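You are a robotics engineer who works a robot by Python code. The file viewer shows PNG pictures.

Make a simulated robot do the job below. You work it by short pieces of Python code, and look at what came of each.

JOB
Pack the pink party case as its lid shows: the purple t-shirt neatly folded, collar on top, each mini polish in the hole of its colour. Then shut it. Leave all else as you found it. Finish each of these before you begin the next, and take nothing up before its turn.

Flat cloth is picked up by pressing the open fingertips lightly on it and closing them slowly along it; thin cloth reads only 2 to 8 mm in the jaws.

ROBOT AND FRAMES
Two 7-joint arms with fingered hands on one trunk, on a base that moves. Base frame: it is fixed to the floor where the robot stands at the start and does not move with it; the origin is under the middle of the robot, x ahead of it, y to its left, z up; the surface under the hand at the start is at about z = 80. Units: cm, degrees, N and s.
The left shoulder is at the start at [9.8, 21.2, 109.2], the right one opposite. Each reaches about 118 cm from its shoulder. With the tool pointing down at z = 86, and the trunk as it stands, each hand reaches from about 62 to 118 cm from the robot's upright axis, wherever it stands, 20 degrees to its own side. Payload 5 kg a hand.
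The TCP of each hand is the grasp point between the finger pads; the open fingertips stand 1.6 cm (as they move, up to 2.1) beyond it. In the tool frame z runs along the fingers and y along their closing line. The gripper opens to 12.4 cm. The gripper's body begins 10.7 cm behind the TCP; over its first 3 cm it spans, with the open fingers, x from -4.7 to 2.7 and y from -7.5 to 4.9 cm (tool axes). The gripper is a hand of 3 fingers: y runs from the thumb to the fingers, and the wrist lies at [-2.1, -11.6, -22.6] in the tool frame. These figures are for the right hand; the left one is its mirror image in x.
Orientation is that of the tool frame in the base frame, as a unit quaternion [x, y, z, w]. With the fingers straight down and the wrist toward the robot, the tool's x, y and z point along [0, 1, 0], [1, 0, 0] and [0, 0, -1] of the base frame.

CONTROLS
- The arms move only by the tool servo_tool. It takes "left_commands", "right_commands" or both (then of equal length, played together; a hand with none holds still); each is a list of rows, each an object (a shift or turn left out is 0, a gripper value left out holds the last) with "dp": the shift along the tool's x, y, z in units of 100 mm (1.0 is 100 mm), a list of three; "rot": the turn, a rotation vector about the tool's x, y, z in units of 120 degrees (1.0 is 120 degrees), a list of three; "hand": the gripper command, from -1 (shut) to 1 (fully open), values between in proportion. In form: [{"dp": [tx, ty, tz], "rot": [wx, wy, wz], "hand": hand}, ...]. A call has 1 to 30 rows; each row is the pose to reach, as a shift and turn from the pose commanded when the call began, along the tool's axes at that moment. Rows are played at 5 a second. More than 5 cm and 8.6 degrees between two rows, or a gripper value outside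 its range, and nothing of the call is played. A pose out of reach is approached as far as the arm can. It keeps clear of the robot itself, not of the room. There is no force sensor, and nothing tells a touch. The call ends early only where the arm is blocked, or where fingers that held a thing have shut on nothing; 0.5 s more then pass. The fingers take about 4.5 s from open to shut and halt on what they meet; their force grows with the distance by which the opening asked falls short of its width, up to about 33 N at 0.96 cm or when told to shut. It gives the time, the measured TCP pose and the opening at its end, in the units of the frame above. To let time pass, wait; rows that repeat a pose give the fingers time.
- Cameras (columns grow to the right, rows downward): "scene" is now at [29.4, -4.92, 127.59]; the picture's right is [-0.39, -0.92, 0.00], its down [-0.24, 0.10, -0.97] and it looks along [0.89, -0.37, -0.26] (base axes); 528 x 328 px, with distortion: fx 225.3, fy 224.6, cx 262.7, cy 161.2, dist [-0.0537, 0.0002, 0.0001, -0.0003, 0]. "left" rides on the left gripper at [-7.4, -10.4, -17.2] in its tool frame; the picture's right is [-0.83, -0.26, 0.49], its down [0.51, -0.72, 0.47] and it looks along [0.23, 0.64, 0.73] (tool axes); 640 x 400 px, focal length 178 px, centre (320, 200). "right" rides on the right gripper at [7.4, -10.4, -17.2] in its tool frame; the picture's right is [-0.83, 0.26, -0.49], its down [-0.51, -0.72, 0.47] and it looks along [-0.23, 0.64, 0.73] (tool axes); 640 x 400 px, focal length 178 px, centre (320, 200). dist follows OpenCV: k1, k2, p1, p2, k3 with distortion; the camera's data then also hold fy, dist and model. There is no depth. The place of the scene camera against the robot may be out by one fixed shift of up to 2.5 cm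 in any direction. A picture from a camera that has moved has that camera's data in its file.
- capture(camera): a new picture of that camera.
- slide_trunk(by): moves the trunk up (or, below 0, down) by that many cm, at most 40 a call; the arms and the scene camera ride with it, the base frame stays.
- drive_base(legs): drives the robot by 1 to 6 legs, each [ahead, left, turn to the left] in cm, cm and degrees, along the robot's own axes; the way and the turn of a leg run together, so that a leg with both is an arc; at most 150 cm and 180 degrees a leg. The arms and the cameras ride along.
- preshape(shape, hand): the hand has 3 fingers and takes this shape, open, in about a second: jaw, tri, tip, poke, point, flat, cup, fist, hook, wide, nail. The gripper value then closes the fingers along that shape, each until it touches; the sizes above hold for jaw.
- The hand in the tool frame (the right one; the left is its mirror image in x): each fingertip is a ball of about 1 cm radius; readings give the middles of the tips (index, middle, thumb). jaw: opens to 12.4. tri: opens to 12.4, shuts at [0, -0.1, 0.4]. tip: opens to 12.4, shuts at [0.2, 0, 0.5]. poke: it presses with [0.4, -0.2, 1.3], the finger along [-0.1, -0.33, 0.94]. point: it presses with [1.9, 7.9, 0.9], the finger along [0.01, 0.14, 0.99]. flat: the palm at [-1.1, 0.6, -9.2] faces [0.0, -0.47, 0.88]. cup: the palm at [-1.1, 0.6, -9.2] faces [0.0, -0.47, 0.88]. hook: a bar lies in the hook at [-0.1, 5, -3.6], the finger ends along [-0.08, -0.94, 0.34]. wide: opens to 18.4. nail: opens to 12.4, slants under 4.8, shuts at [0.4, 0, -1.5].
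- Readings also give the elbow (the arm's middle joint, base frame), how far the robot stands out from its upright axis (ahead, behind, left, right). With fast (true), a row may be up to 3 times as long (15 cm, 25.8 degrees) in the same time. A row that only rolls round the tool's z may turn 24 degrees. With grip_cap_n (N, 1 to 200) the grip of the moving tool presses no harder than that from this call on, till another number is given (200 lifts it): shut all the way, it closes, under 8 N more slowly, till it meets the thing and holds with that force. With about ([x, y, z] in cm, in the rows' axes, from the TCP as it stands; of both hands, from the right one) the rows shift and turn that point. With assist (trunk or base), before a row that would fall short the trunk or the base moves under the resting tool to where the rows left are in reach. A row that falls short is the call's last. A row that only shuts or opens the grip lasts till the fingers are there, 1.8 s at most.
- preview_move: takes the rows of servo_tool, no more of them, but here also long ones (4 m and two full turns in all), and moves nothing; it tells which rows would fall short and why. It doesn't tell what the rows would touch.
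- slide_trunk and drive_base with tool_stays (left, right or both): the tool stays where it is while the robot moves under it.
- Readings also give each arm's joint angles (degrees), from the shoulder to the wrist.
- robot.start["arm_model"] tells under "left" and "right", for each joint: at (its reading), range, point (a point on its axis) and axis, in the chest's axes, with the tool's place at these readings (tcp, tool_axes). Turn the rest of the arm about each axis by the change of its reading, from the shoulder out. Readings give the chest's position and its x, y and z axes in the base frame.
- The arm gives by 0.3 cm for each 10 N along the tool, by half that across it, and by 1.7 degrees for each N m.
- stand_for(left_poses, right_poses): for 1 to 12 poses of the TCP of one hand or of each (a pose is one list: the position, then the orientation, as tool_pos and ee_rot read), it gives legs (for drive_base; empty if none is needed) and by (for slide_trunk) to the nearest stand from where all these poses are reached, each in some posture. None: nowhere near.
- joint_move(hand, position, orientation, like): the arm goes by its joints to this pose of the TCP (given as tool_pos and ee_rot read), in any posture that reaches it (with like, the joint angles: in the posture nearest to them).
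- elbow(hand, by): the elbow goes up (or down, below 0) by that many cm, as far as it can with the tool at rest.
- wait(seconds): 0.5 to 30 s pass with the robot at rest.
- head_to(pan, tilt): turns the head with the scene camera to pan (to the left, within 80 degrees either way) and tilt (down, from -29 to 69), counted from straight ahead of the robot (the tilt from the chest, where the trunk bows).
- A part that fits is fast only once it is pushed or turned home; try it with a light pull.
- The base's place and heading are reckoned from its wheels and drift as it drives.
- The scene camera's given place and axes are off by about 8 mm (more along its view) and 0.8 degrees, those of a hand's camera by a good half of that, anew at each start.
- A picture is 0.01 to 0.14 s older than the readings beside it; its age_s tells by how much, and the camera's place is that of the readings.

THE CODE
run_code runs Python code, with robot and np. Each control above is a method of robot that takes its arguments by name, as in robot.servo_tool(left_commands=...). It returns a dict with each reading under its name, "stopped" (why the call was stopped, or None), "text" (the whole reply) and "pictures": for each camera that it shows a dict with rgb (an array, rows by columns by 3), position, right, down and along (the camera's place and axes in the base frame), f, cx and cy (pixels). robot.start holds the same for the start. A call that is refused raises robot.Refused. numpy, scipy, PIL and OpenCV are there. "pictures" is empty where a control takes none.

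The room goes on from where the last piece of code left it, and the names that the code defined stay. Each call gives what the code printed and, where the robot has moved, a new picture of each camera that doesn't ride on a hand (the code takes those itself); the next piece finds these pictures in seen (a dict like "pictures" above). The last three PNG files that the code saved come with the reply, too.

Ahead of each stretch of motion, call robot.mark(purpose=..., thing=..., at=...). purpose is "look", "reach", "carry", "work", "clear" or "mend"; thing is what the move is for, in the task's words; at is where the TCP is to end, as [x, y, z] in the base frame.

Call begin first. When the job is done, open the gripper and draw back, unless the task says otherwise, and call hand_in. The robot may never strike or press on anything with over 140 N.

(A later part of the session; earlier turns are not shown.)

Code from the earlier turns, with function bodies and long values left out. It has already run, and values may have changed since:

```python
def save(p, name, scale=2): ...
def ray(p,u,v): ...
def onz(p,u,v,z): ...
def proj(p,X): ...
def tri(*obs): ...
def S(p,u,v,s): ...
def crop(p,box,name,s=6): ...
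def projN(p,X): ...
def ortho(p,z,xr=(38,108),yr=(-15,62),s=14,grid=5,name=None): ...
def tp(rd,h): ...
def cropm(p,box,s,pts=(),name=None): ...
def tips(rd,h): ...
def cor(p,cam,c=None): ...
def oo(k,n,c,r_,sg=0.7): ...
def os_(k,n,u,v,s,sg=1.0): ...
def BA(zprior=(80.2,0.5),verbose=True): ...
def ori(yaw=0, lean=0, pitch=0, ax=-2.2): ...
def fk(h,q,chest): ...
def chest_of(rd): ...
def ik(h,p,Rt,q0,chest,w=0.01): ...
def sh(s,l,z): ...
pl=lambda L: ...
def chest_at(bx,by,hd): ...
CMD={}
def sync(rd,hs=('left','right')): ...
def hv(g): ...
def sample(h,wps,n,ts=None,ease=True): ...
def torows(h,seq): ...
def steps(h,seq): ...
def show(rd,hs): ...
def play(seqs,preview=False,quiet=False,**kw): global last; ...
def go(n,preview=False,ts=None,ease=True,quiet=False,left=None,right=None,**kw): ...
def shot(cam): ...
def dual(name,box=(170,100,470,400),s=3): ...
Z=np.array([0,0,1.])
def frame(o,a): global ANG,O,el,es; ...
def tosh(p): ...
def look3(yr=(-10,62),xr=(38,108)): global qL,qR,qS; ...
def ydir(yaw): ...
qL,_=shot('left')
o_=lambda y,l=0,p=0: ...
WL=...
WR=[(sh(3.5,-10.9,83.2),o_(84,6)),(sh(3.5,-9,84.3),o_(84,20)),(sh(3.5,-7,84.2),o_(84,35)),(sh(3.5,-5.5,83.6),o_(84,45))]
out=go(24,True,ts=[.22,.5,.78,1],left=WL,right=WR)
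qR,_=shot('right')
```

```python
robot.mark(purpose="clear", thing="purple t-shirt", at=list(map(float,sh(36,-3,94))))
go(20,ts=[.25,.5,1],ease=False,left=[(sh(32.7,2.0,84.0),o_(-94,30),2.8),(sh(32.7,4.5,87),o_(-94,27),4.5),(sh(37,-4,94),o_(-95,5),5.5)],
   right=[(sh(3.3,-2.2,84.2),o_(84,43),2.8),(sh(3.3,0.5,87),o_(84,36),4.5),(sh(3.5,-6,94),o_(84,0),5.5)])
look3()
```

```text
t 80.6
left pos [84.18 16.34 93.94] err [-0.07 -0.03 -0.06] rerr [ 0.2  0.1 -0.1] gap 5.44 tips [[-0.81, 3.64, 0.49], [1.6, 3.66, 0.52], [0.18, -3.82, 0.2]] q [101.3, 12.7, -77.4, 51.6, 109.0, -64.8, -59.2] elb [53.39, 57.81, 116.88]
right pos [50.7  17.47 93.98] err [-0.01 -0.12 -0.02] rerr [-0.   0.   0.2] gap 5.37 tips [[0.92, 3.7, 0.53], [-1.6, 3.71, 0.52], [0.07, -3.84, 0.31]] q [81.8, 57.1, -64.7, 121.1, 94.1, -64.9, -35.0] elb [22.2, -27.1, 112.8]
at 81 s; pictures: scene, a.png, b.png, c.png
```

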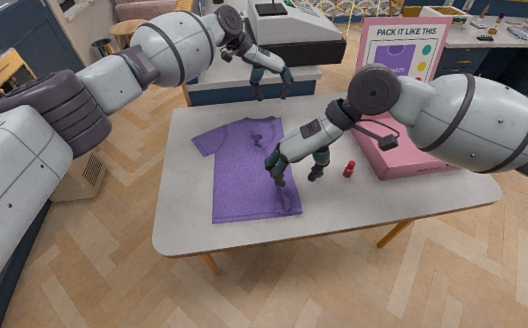

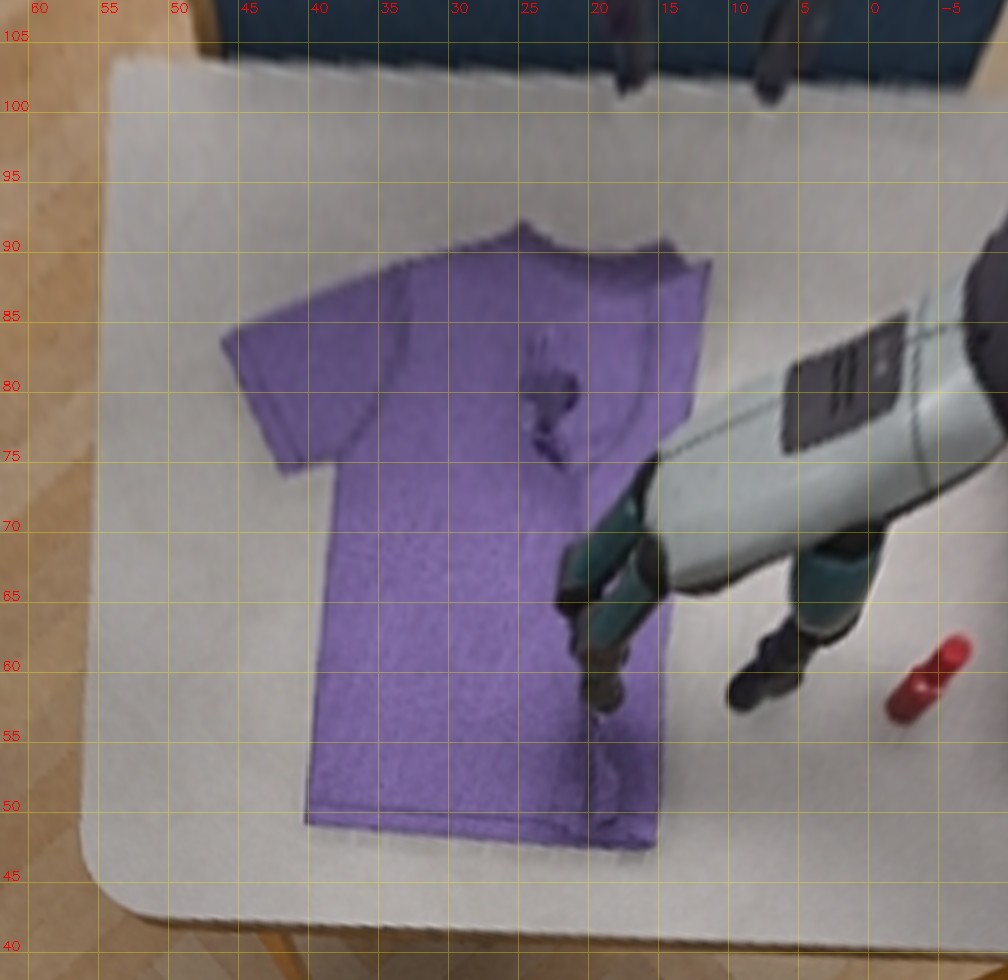

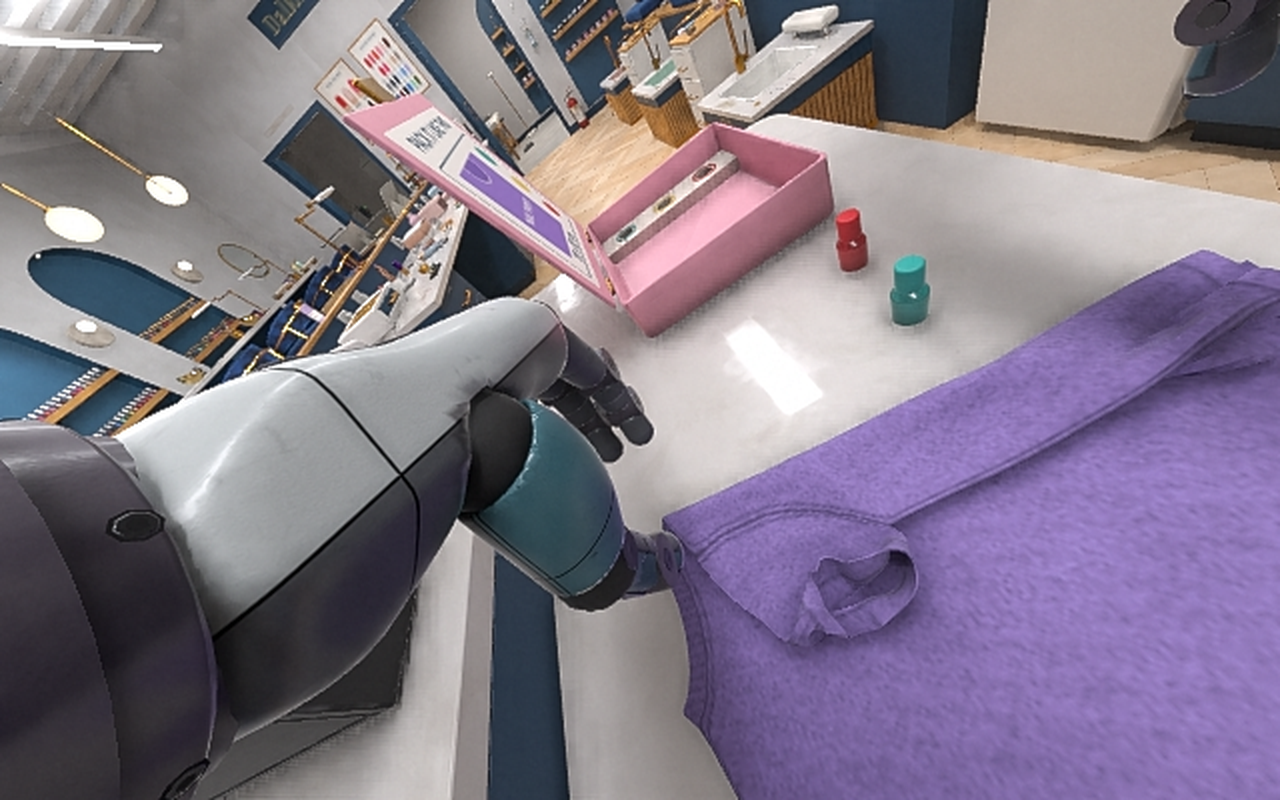

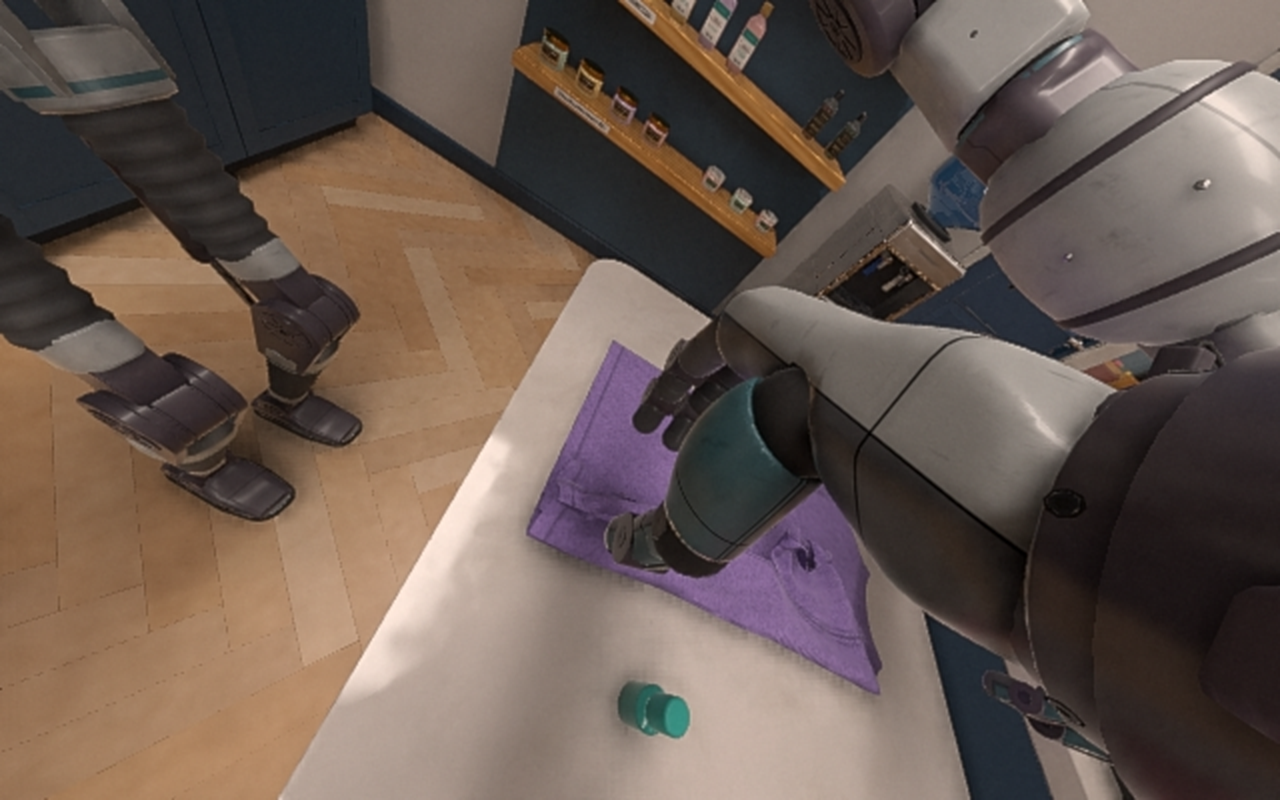

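```python
ortho(qL,80.8,xr=(42,97),yr=(0,45),s=20,name='a.png')
ortho(qR,80.8,xr=(42,97),yr=(0,45),s=20,name='b.png')
cropm(qL,(320,220,500,350),7,(),'c.png')
```

```text
at 81 s; pictures: a.png, b.png, c.png
```

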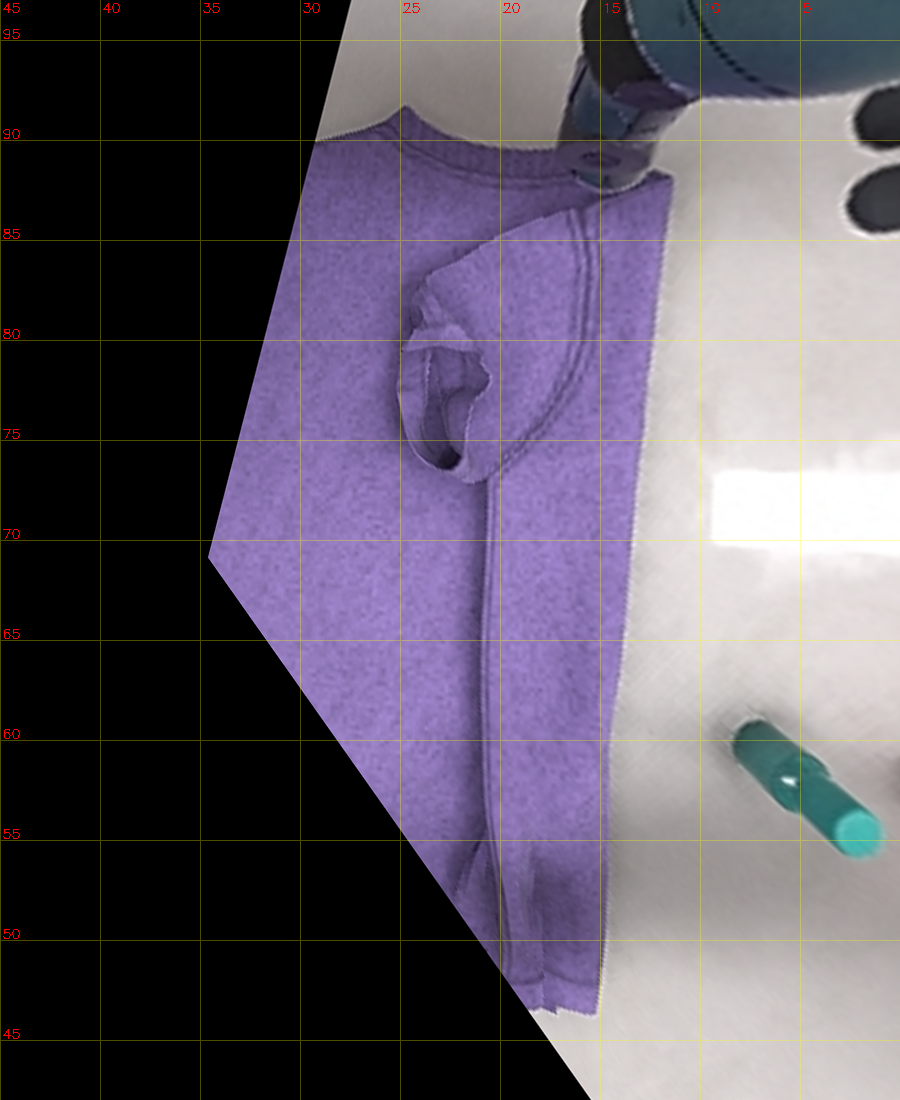

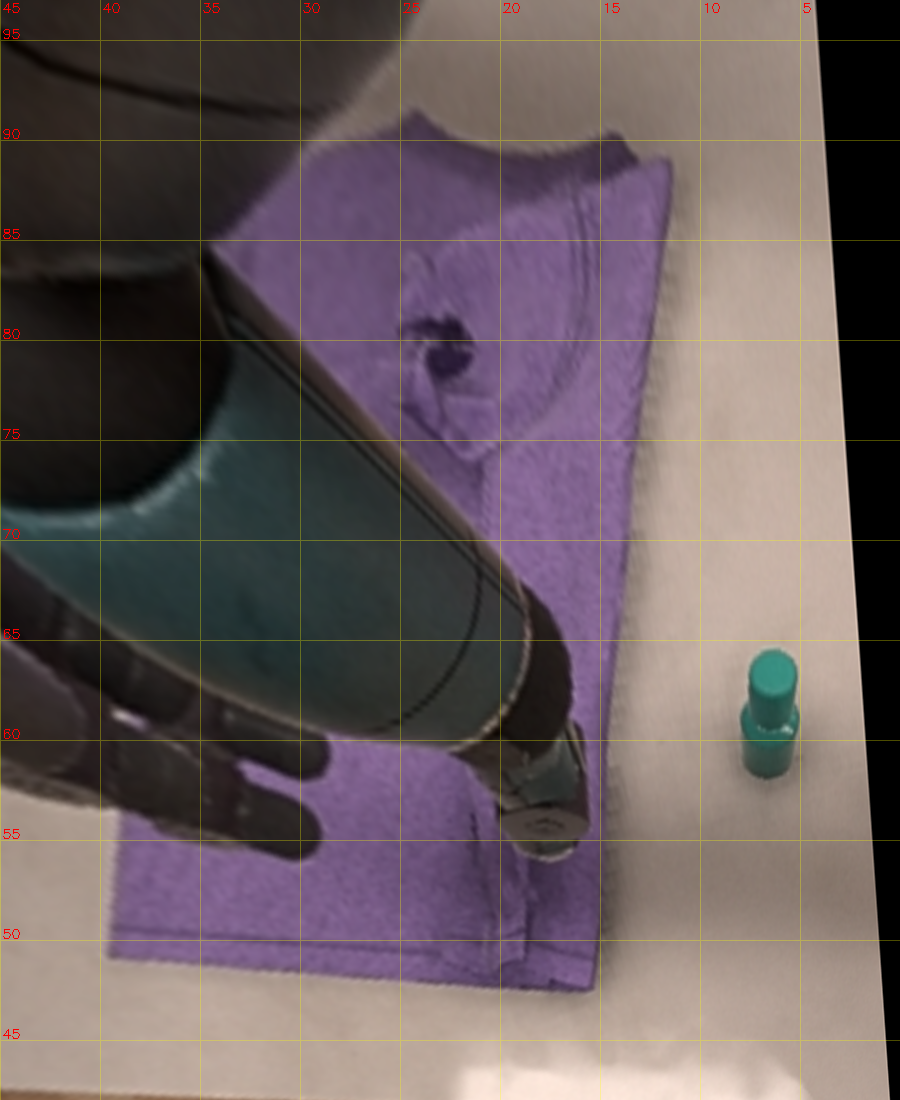

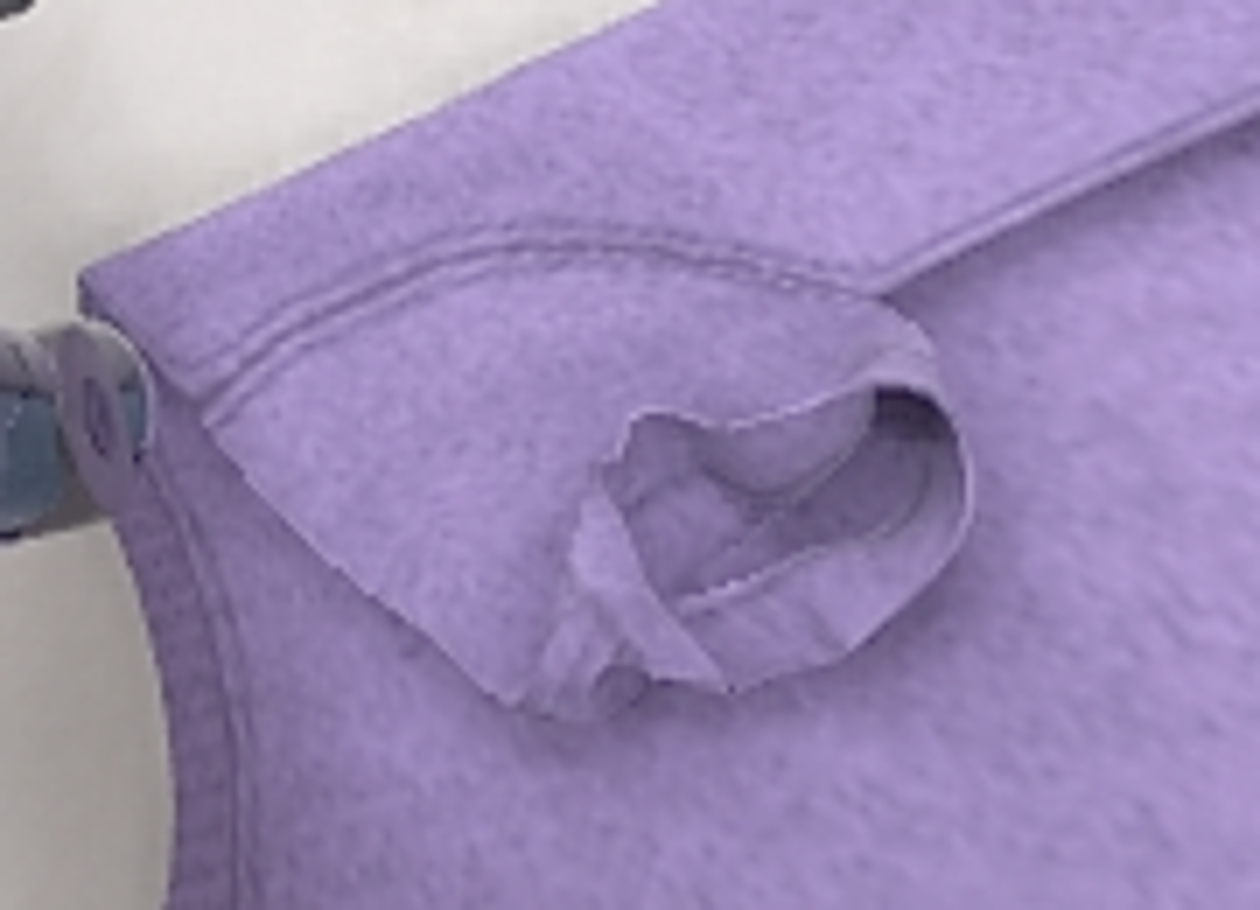

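```python
WL=[([80.3,22,87],o_(-96),5.5),([79.3,23.2,82.6],o_(-96),5.5),([79.6,28,82.4],o_(-96),5.5),([80,32.5,82.5],o_(-94),5.5),([81,38,87],o_(-85),5.2),([81.6,42.5,88],o_(-75),5)]
WR=[([51,22,93],o_(84),5.2),([51.3,26,92],o_(84),5),([51.5,30,91],o_(84),4.8),([51.7,33,90],o_(84),4.6),([51.9,36,89],o_(84),4.5),([52,37.8,88],o_(84),4.5)]
ts=[.18,.34,.52,.68,.86,1]
out=go(28,True,ts=ts,left=WL,right=WR)
if 'every row' in out['text']:
    robot.mark(purpose="work", thing="purple t-shirt", at=[81.6,42.5,88])
    go(28,ts=ts,left=WL,right=WR)
    qS,pS=shot('scene'); qL,pL=shot('left'); qR,pR=shot('right')
    ortho(qL,80.2,xr=(45,97),yr=(0,55),s=20,name='a.png'); ortho(qR,80.4,xr=(42,97),yr=(5,55),s=20,name='b.png'); save(pL,'c.png')
```

```text
{'left': array([1.8, 2.3]), 'right': array([1.1, 0. ])}
every row is in reach
left fingertips at the last pose, as now bent (base frame): [[81.8, 38.7, 87.5], [84.1, 39.3, 87.5], [80.7, 46.2, 87.7]]
right fingertips at the last pose, as now bent (base frame): [[51.5, 41.5, 87.5], [54.0, 41.3, 87.5], [51.6, 34.0, 87.6]]
t 86.7
left pos [81.57 42.43 88.02] err [-0.03 -0.07  0.02] rerr [0.1 0.1 0.1] gap 5.17 tips [[-0.77, 3.47, 0.46], [1.62, 3.5, 0.52], [0.03, -3.58, 0.3]] q [97.2, 42.1, -82.3, 78.3, 102.1, -53.7, -41.5] elb [45.97, 81.11, 116.19]
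right pos [51.99 37.72 88.01] err [-0.01 -0.08  0.01] rerr [-0.2  0.1  0.3] gap 4.59 tips [[0.86, 3.23, 0.47], [-1.71, 3.17, 0.52], [0.01, -3.45, 0.44]] q [81.7, 33.9, -73.2, 115.7, 74.6, -63.3, -16.6] elb [34.39, -13.8, 105.3]
at 87 s; pictures: scene, a.png, b.png, c.png
```

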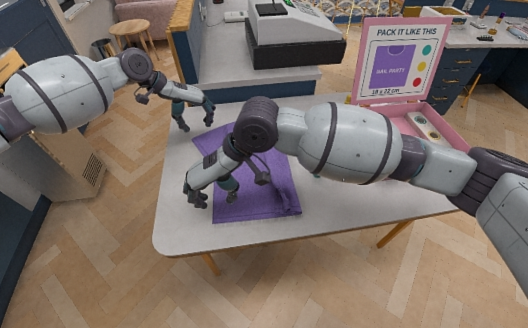

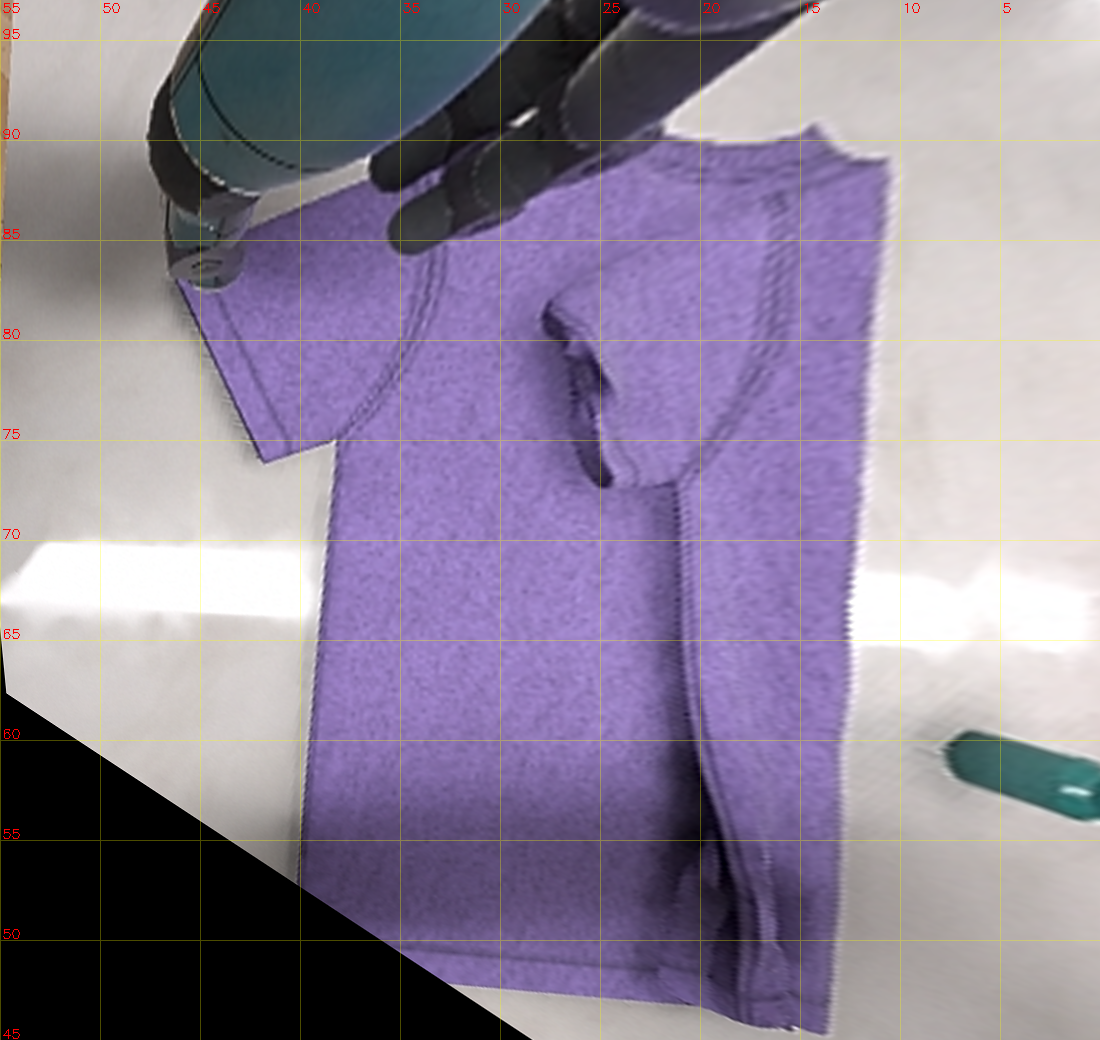

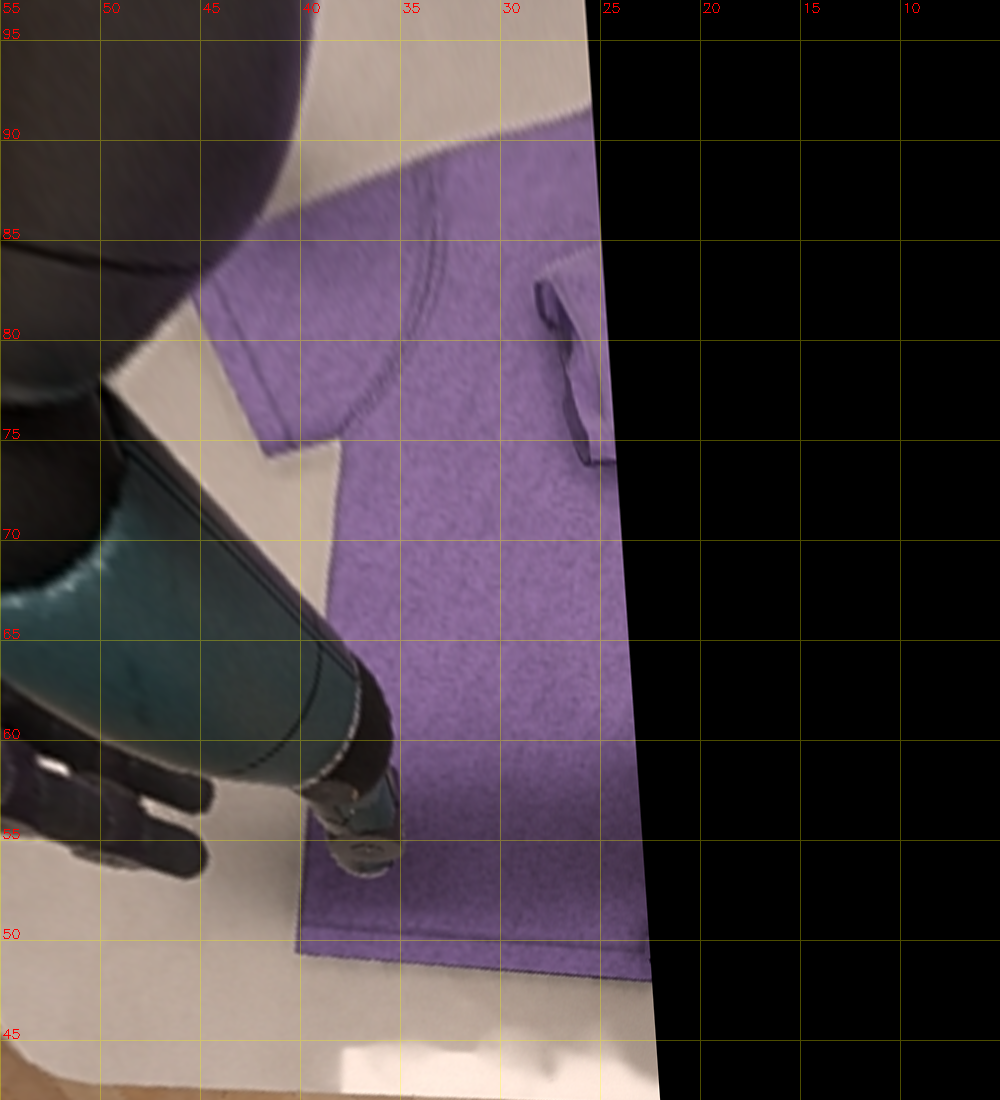

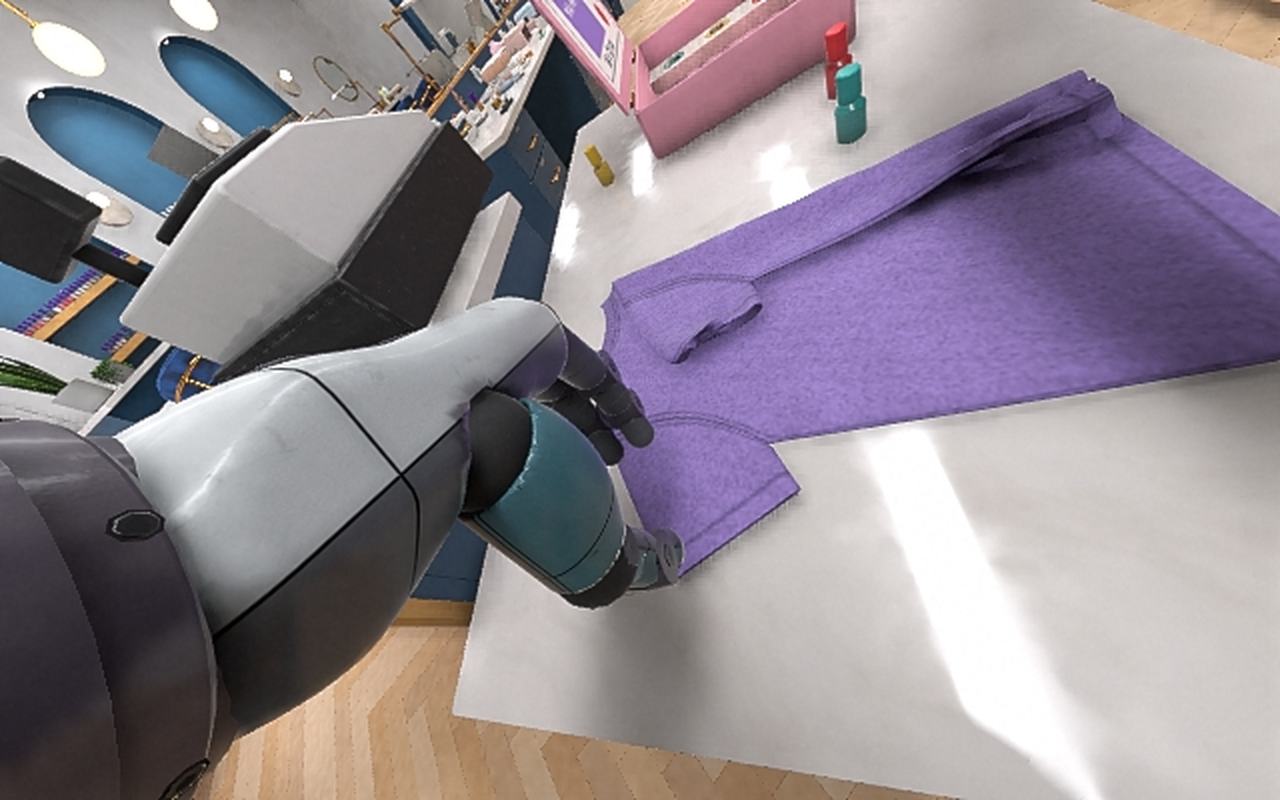

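```python
gL=np.array([82.7,43.2,0]); gR=np.array([51.8,37.9,0])
robot.mark(purpose="reach", thing="purple t-shirt", at=[82.7,43.2,81.1])
go(8,ts=[.55,.85,1],left=[(gL+83.5*Z,o_(-72),5),(gL+81.7*Z,),(gL+81.15*Z,)],right=[(gR+84*Z,o_(85),4.5),(gR+82.2*Z,),(gR+81.65*Z,)])
qL,_=shot('left'); qR,_=shot('right'); dual('a.png',box=(230,140,420,330),s=5)
```

```text
t 88.6
left pos [82.71 43.15 81.34] err [ 0.01 -0.05  0.19] rerr [-0.2 -0.1 -0.1] gap 5.17 tips [[-0.77, 3.47, 0.46], [1.62, 3.5, 0.52], [0.03, -3.58, 0.3]] q [93.1, 40.3, -82.8, 73.5, 101.3, -48.9, -43.6] elb [45.78, 79.9, 113.22]
right pos [51.76 37.84 81.8 ] err [-0.04 -0.06  0.15] rerr [-0.2  0.1  0.1] gap 4.59 tips [[0.86, 3.23, 0.47], [-1.71, 3.17, 0.52], [0.01, -3.45, 0.44]] q [77.6, 33.4, -75.2, 112.3, 71.9, -60.0, -20.9] elb [32.9, -13.19, 102.51]
at 89 s; pictures: scene, a.png
```

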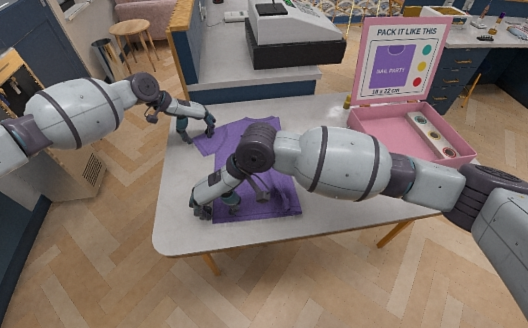

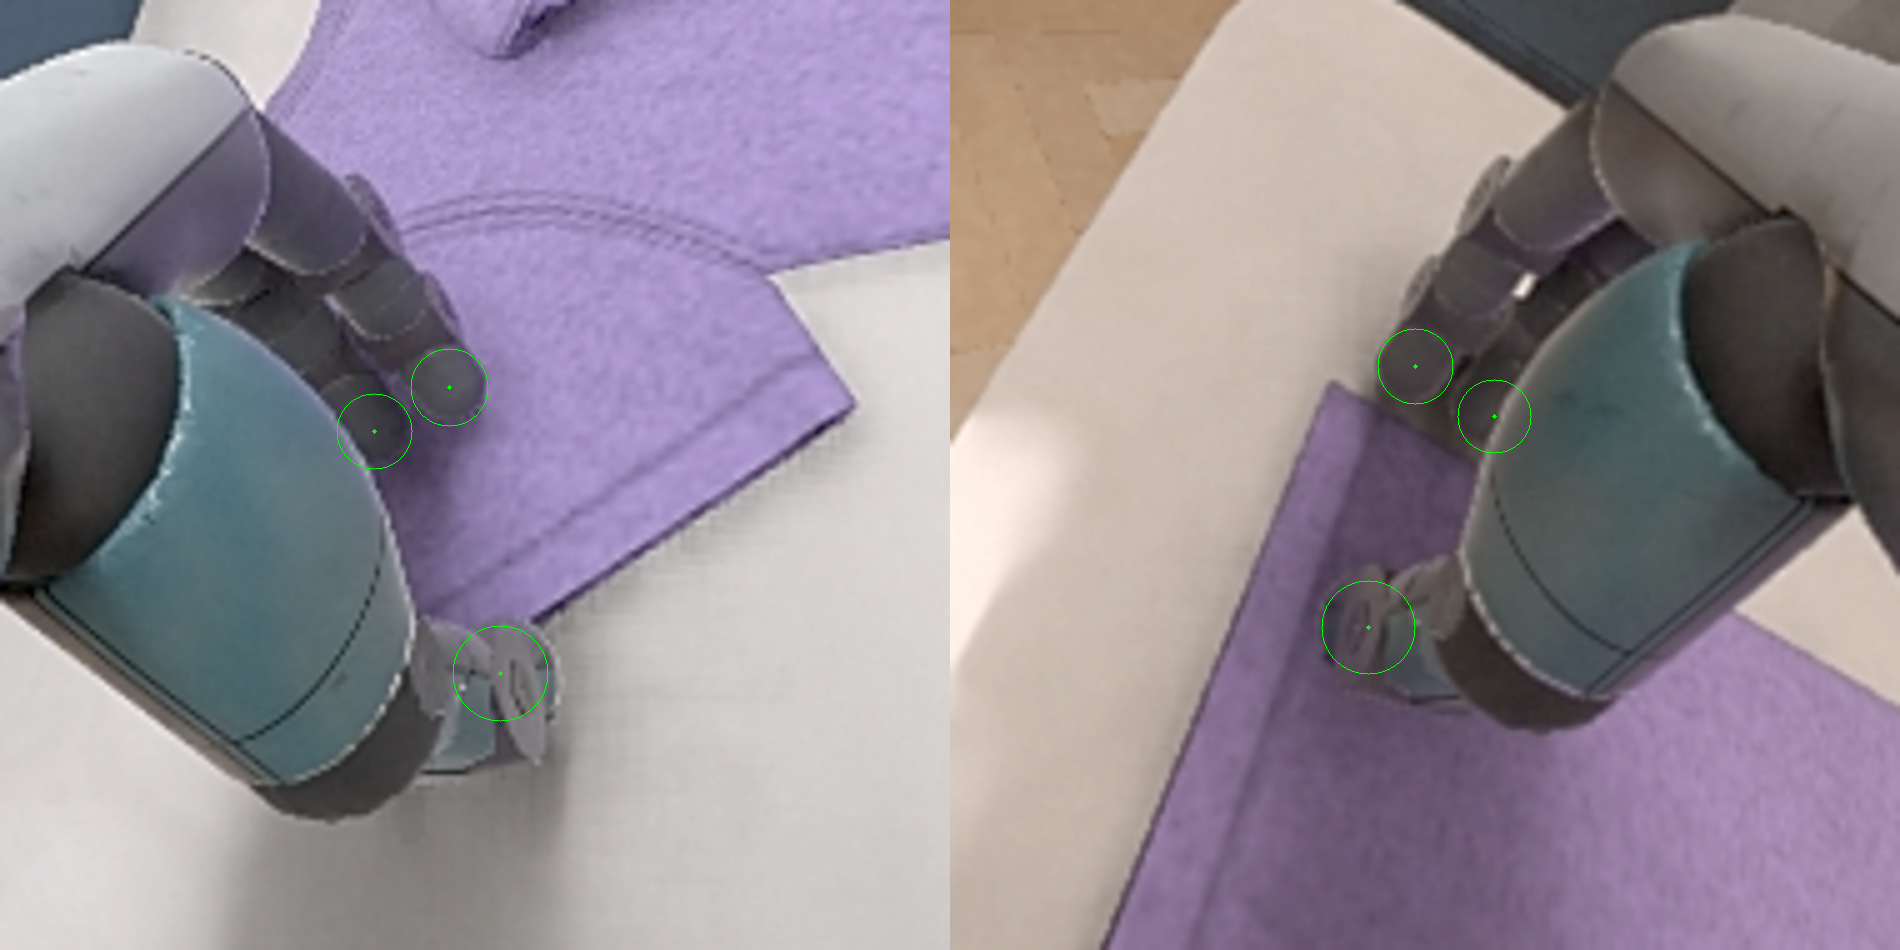

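```python
l2=gL+1.9*ydir(-72); r2=gR-1.6*ydir(85)
robot.mark(purpose="work", thing="purple t-shirt", at=list(map(float,l2+81*Z)))
go(13,ease=False,ts=[.1,.72,.85,1],left=[(gL+80.95*Z,o_(-72,4),5),(l2+80.9*Z,o_(-72,8),1.2),(l2+80.9*Z,None,0),(l2+80.9*Z,None,0)],
   right=[(gR+81.5*Z,o_(85,3),4.5),(r2+81.45*Z,o_(85,3),1.2),(r2+81.45*Z,None,0),(r2+81.45*Z,None,0)],grip_cap_n=10)
qL,_=shot('left'); qR,_=shot('right'); dual('a.png',box=(250,160,400,310),s=6)
```

```text
t 91.7
left pos [83.22 41.37 81.19] err [-0.07 -0.02  0.29] rerr [0.1 0.1 0.2] gap 1.39 tips [[-0.71, 1.17, 0.39], [1.5, 1.4, 0.43], [-0.08, -0.98, 0.1]] q [89.0, 39.1, -77.3, 69.9, 108.7, -48.4, -50.7] elb [45.31, 79.1, 110.7]
right pos [51.57 36.3  81.69] err [-0.09 -0.01  0.24] rerr [0.1 0.2 0.1] gap 1.26 tips [[0.86, 1.1, 0.32], [-1.52, 1.33, 0.39], [0.15, -0.87, 0.05]] q [78.9, 34.2, -76.4, 112.7, 71.8, -61.7, -20.3] elb [33.09, -13.89, 103.52]
at 92 s; pictures: scene, a.png
```

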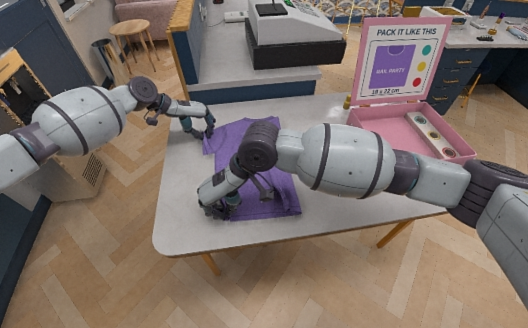

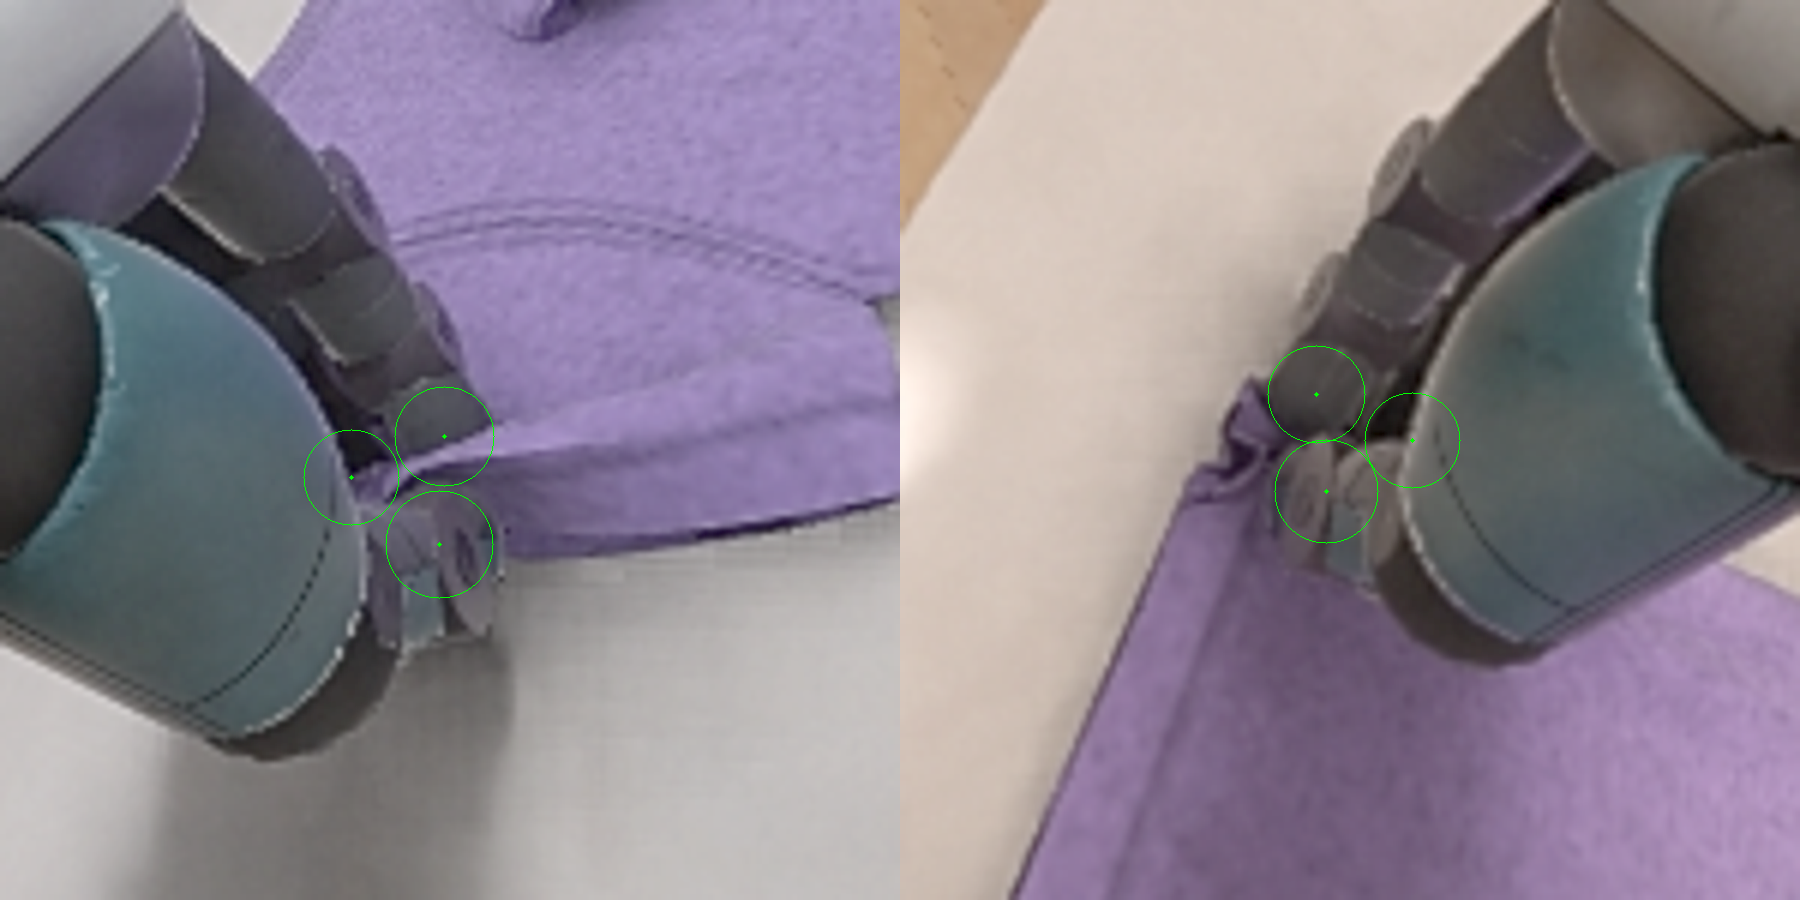

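```python
print(tosh(CMD['left'][0]),tosh(CMD['right'][0]))
WL=[(sh(33.4,18.3,86.3),o_(-76,3)),(sh(33.1,9.5,90.8),o_(-88,-8)),(sh(33,1.5,89),o_(-99,-20)),(sh(33,-2.4,85),o_(-105,-28))]
WR=[(sh(2.7,12.2,83.2),o_(85,-2)),(sh(2.8,9.3,84.7),o_(85,-12)),(sh(2.8,6.5,84.5),o_(85,-22)),(sh(2.8,4.6,83.6),o_(85,-28))]
out=go(26,True,ts=[.2,.5,.8,1],left=WL,right=WR)
if 'every row' in out['text']:
    robot.mark(purpose="work", thing="purple t-shirt", at=list(map(float,WL[-1][0])))
    go(26,ts=[.2,.5,.8,1],left=WL,right=WR)
    look3()
```

```text
[33.6 20.8] [ 2.7 12.7]
{'left': array([1.7, 2.6]), 'right': array([0.6, 1.6])}
every row is in reach
left fingertips at the last pose, as now bent (base frame): [[79.4, 17.6, 84.2], [81.6, 17.0, 83.9], [80.6, 19.2, 85.4]]
right fingertips at the last pose, as now bent (base frame): [[50.2, 29.3, 83.8], [52.6, 29.4, 83.9], [50.8, 27.4, 83.1]]
STOPPED stopped in row 26 (right hand): the held thing left the tool; the commanded pose is now the measured one
clock: 97.4
left_tool_pos: [80.42, 18.36, 85.08]
left_ee_rot: [0.962, -0.126, -0.009, -0.241]
left_finger_gap: 0.78
left_shape: jaw
left_fingertips: [[-0.92, 1.08, 0.39], [1.46, 1.01, 0.36], [-0.1, -0.92, 0.19]]
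left_joint angles: [104.0, 0.5, -93.3, 41.9, 96.0, -78.4, -56.9]
left_elbow: [52.9, 47.51, 118.09]
right_tool_pos: [50.97, 28.15, 83.6]
right_ee_rot: [0.04, 0.97, 0.24, 0.012]
right_finger_gap: 0.0
right_shape: jaw
right_fingertips: [[0.89, 0.72, 0.53], [-1.66, 0.55, 0.37], [-0.15, -0.61, 0.27]]
right_joint angles: [61.1, 49.8, -60.1, 111.7, 109.3, -43.7, -63.6]
right_elbow: [19.01, -22.8, 101.41]
left joints allow a turn about the tool's z of: [10.0, -170.0]
right joints allow a turn about the tool's z of: [20.0, -160.0]
trunk travel left (down, up): [-46.2, 10.2]
robot x, y, heading: [-2.4, 35.64, -6.6]
stands out: [94.0, 26.0, 28.0, 65.0]
chest position: [2.37, 35.08, 127.85]
chest axes: [[0.9045, -0.1032, -0.4139], [0.1135, 0.9935, 0.0003], [0.4112, -0.0472, 0.9103]]
head pan, tilt: [-5.0, 50.1]
stopped in row 26 (right hand): the held thing left the tool; the commanded pose is now the measured one
at 98 s; pictures: scene, a.png, b.png, c.png
```

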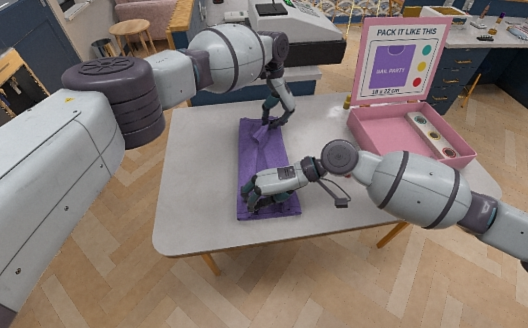

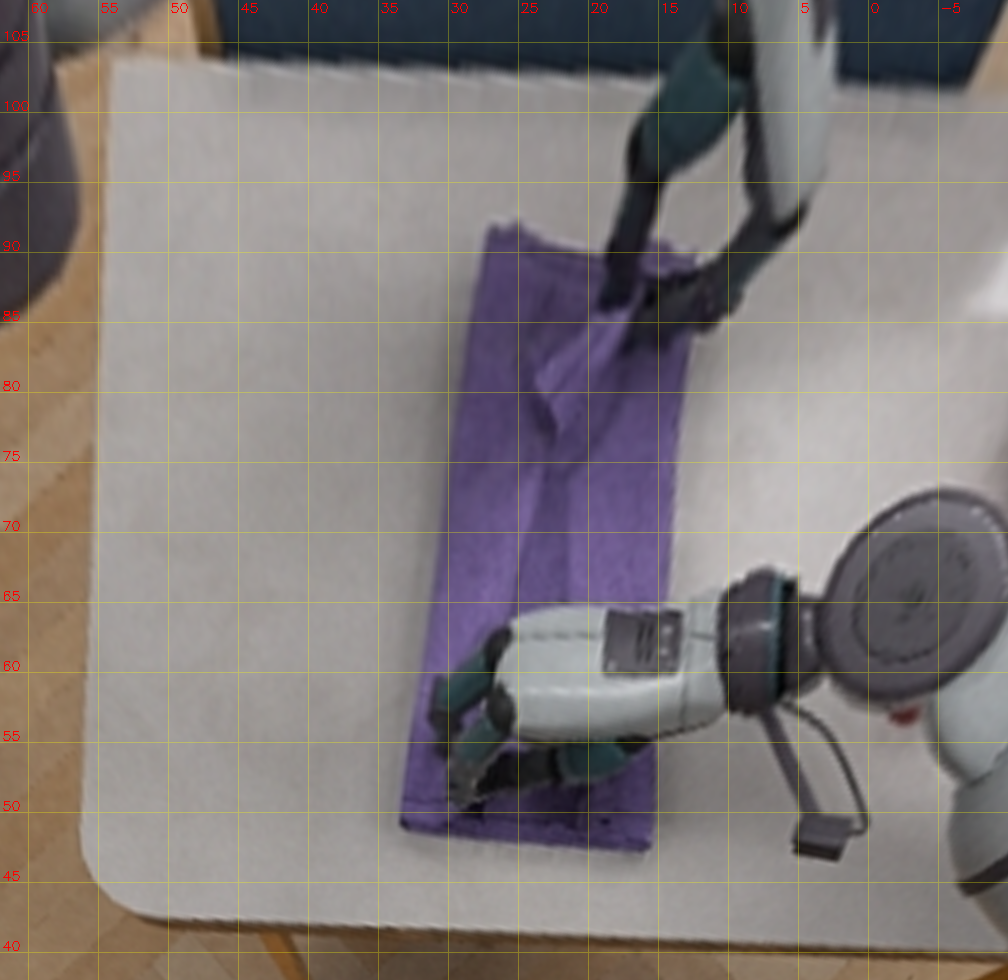

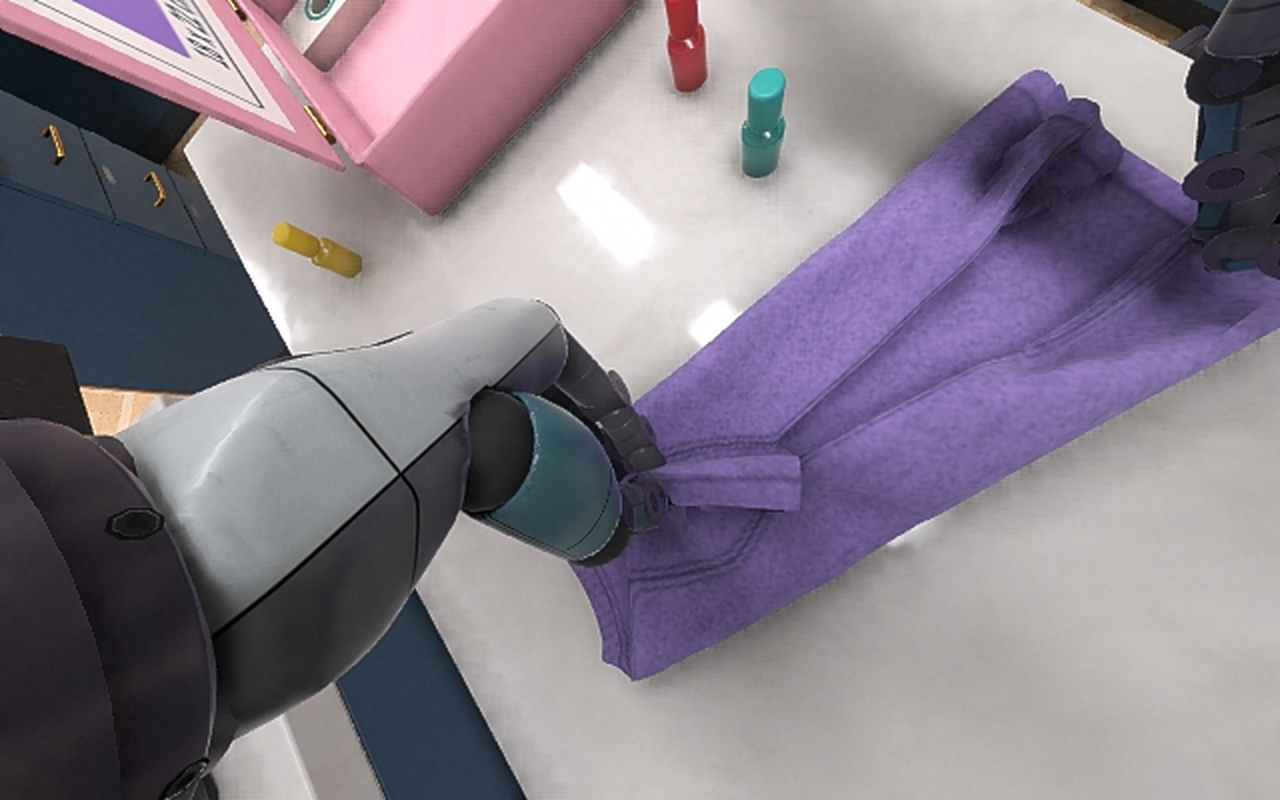

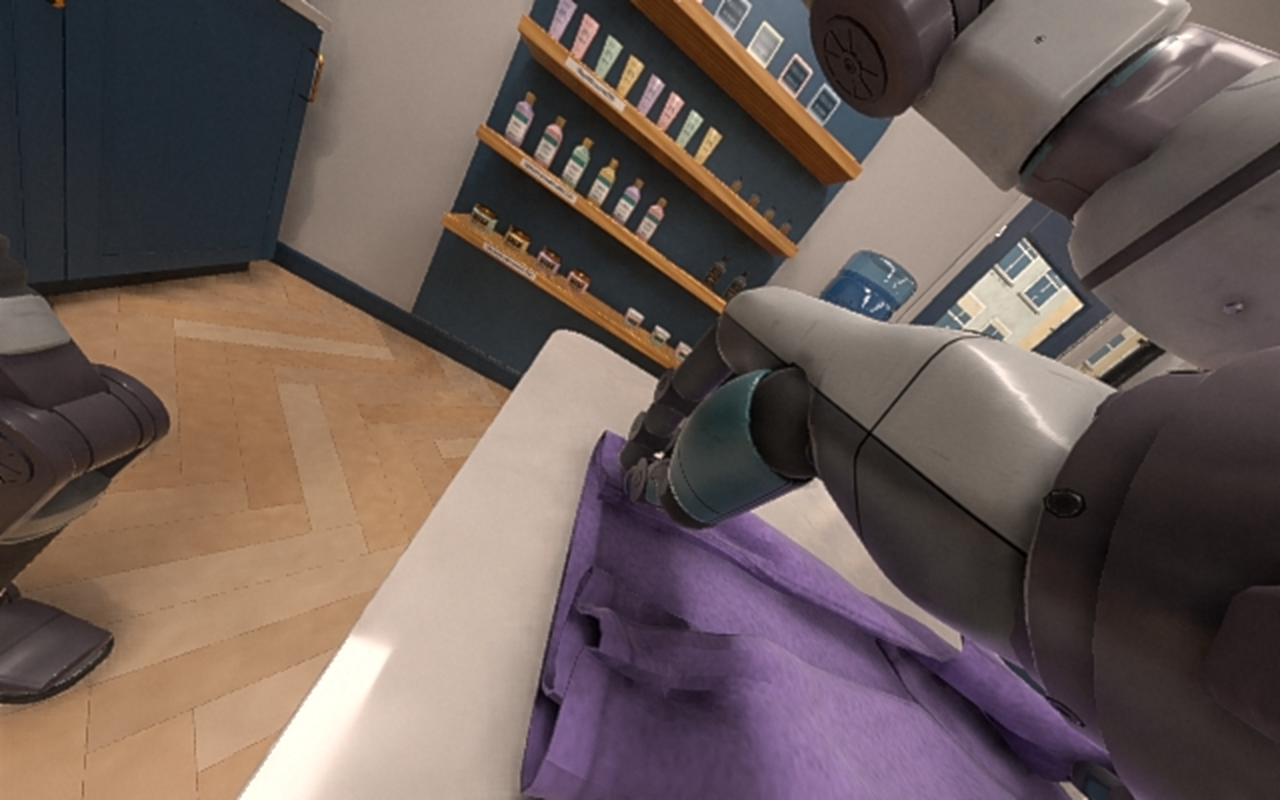

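```python
ortho(qL,80.6,xr=(42,97),yr=(0,45),s=20,name='a.png')
cropm(qL,(420,10,640,200),5,(),'b.png')
cropm(qR,(240,190,460,400),5,(),'c.png')
```

```text
at 98 s; pictures: a.png, b.png, c.png
```

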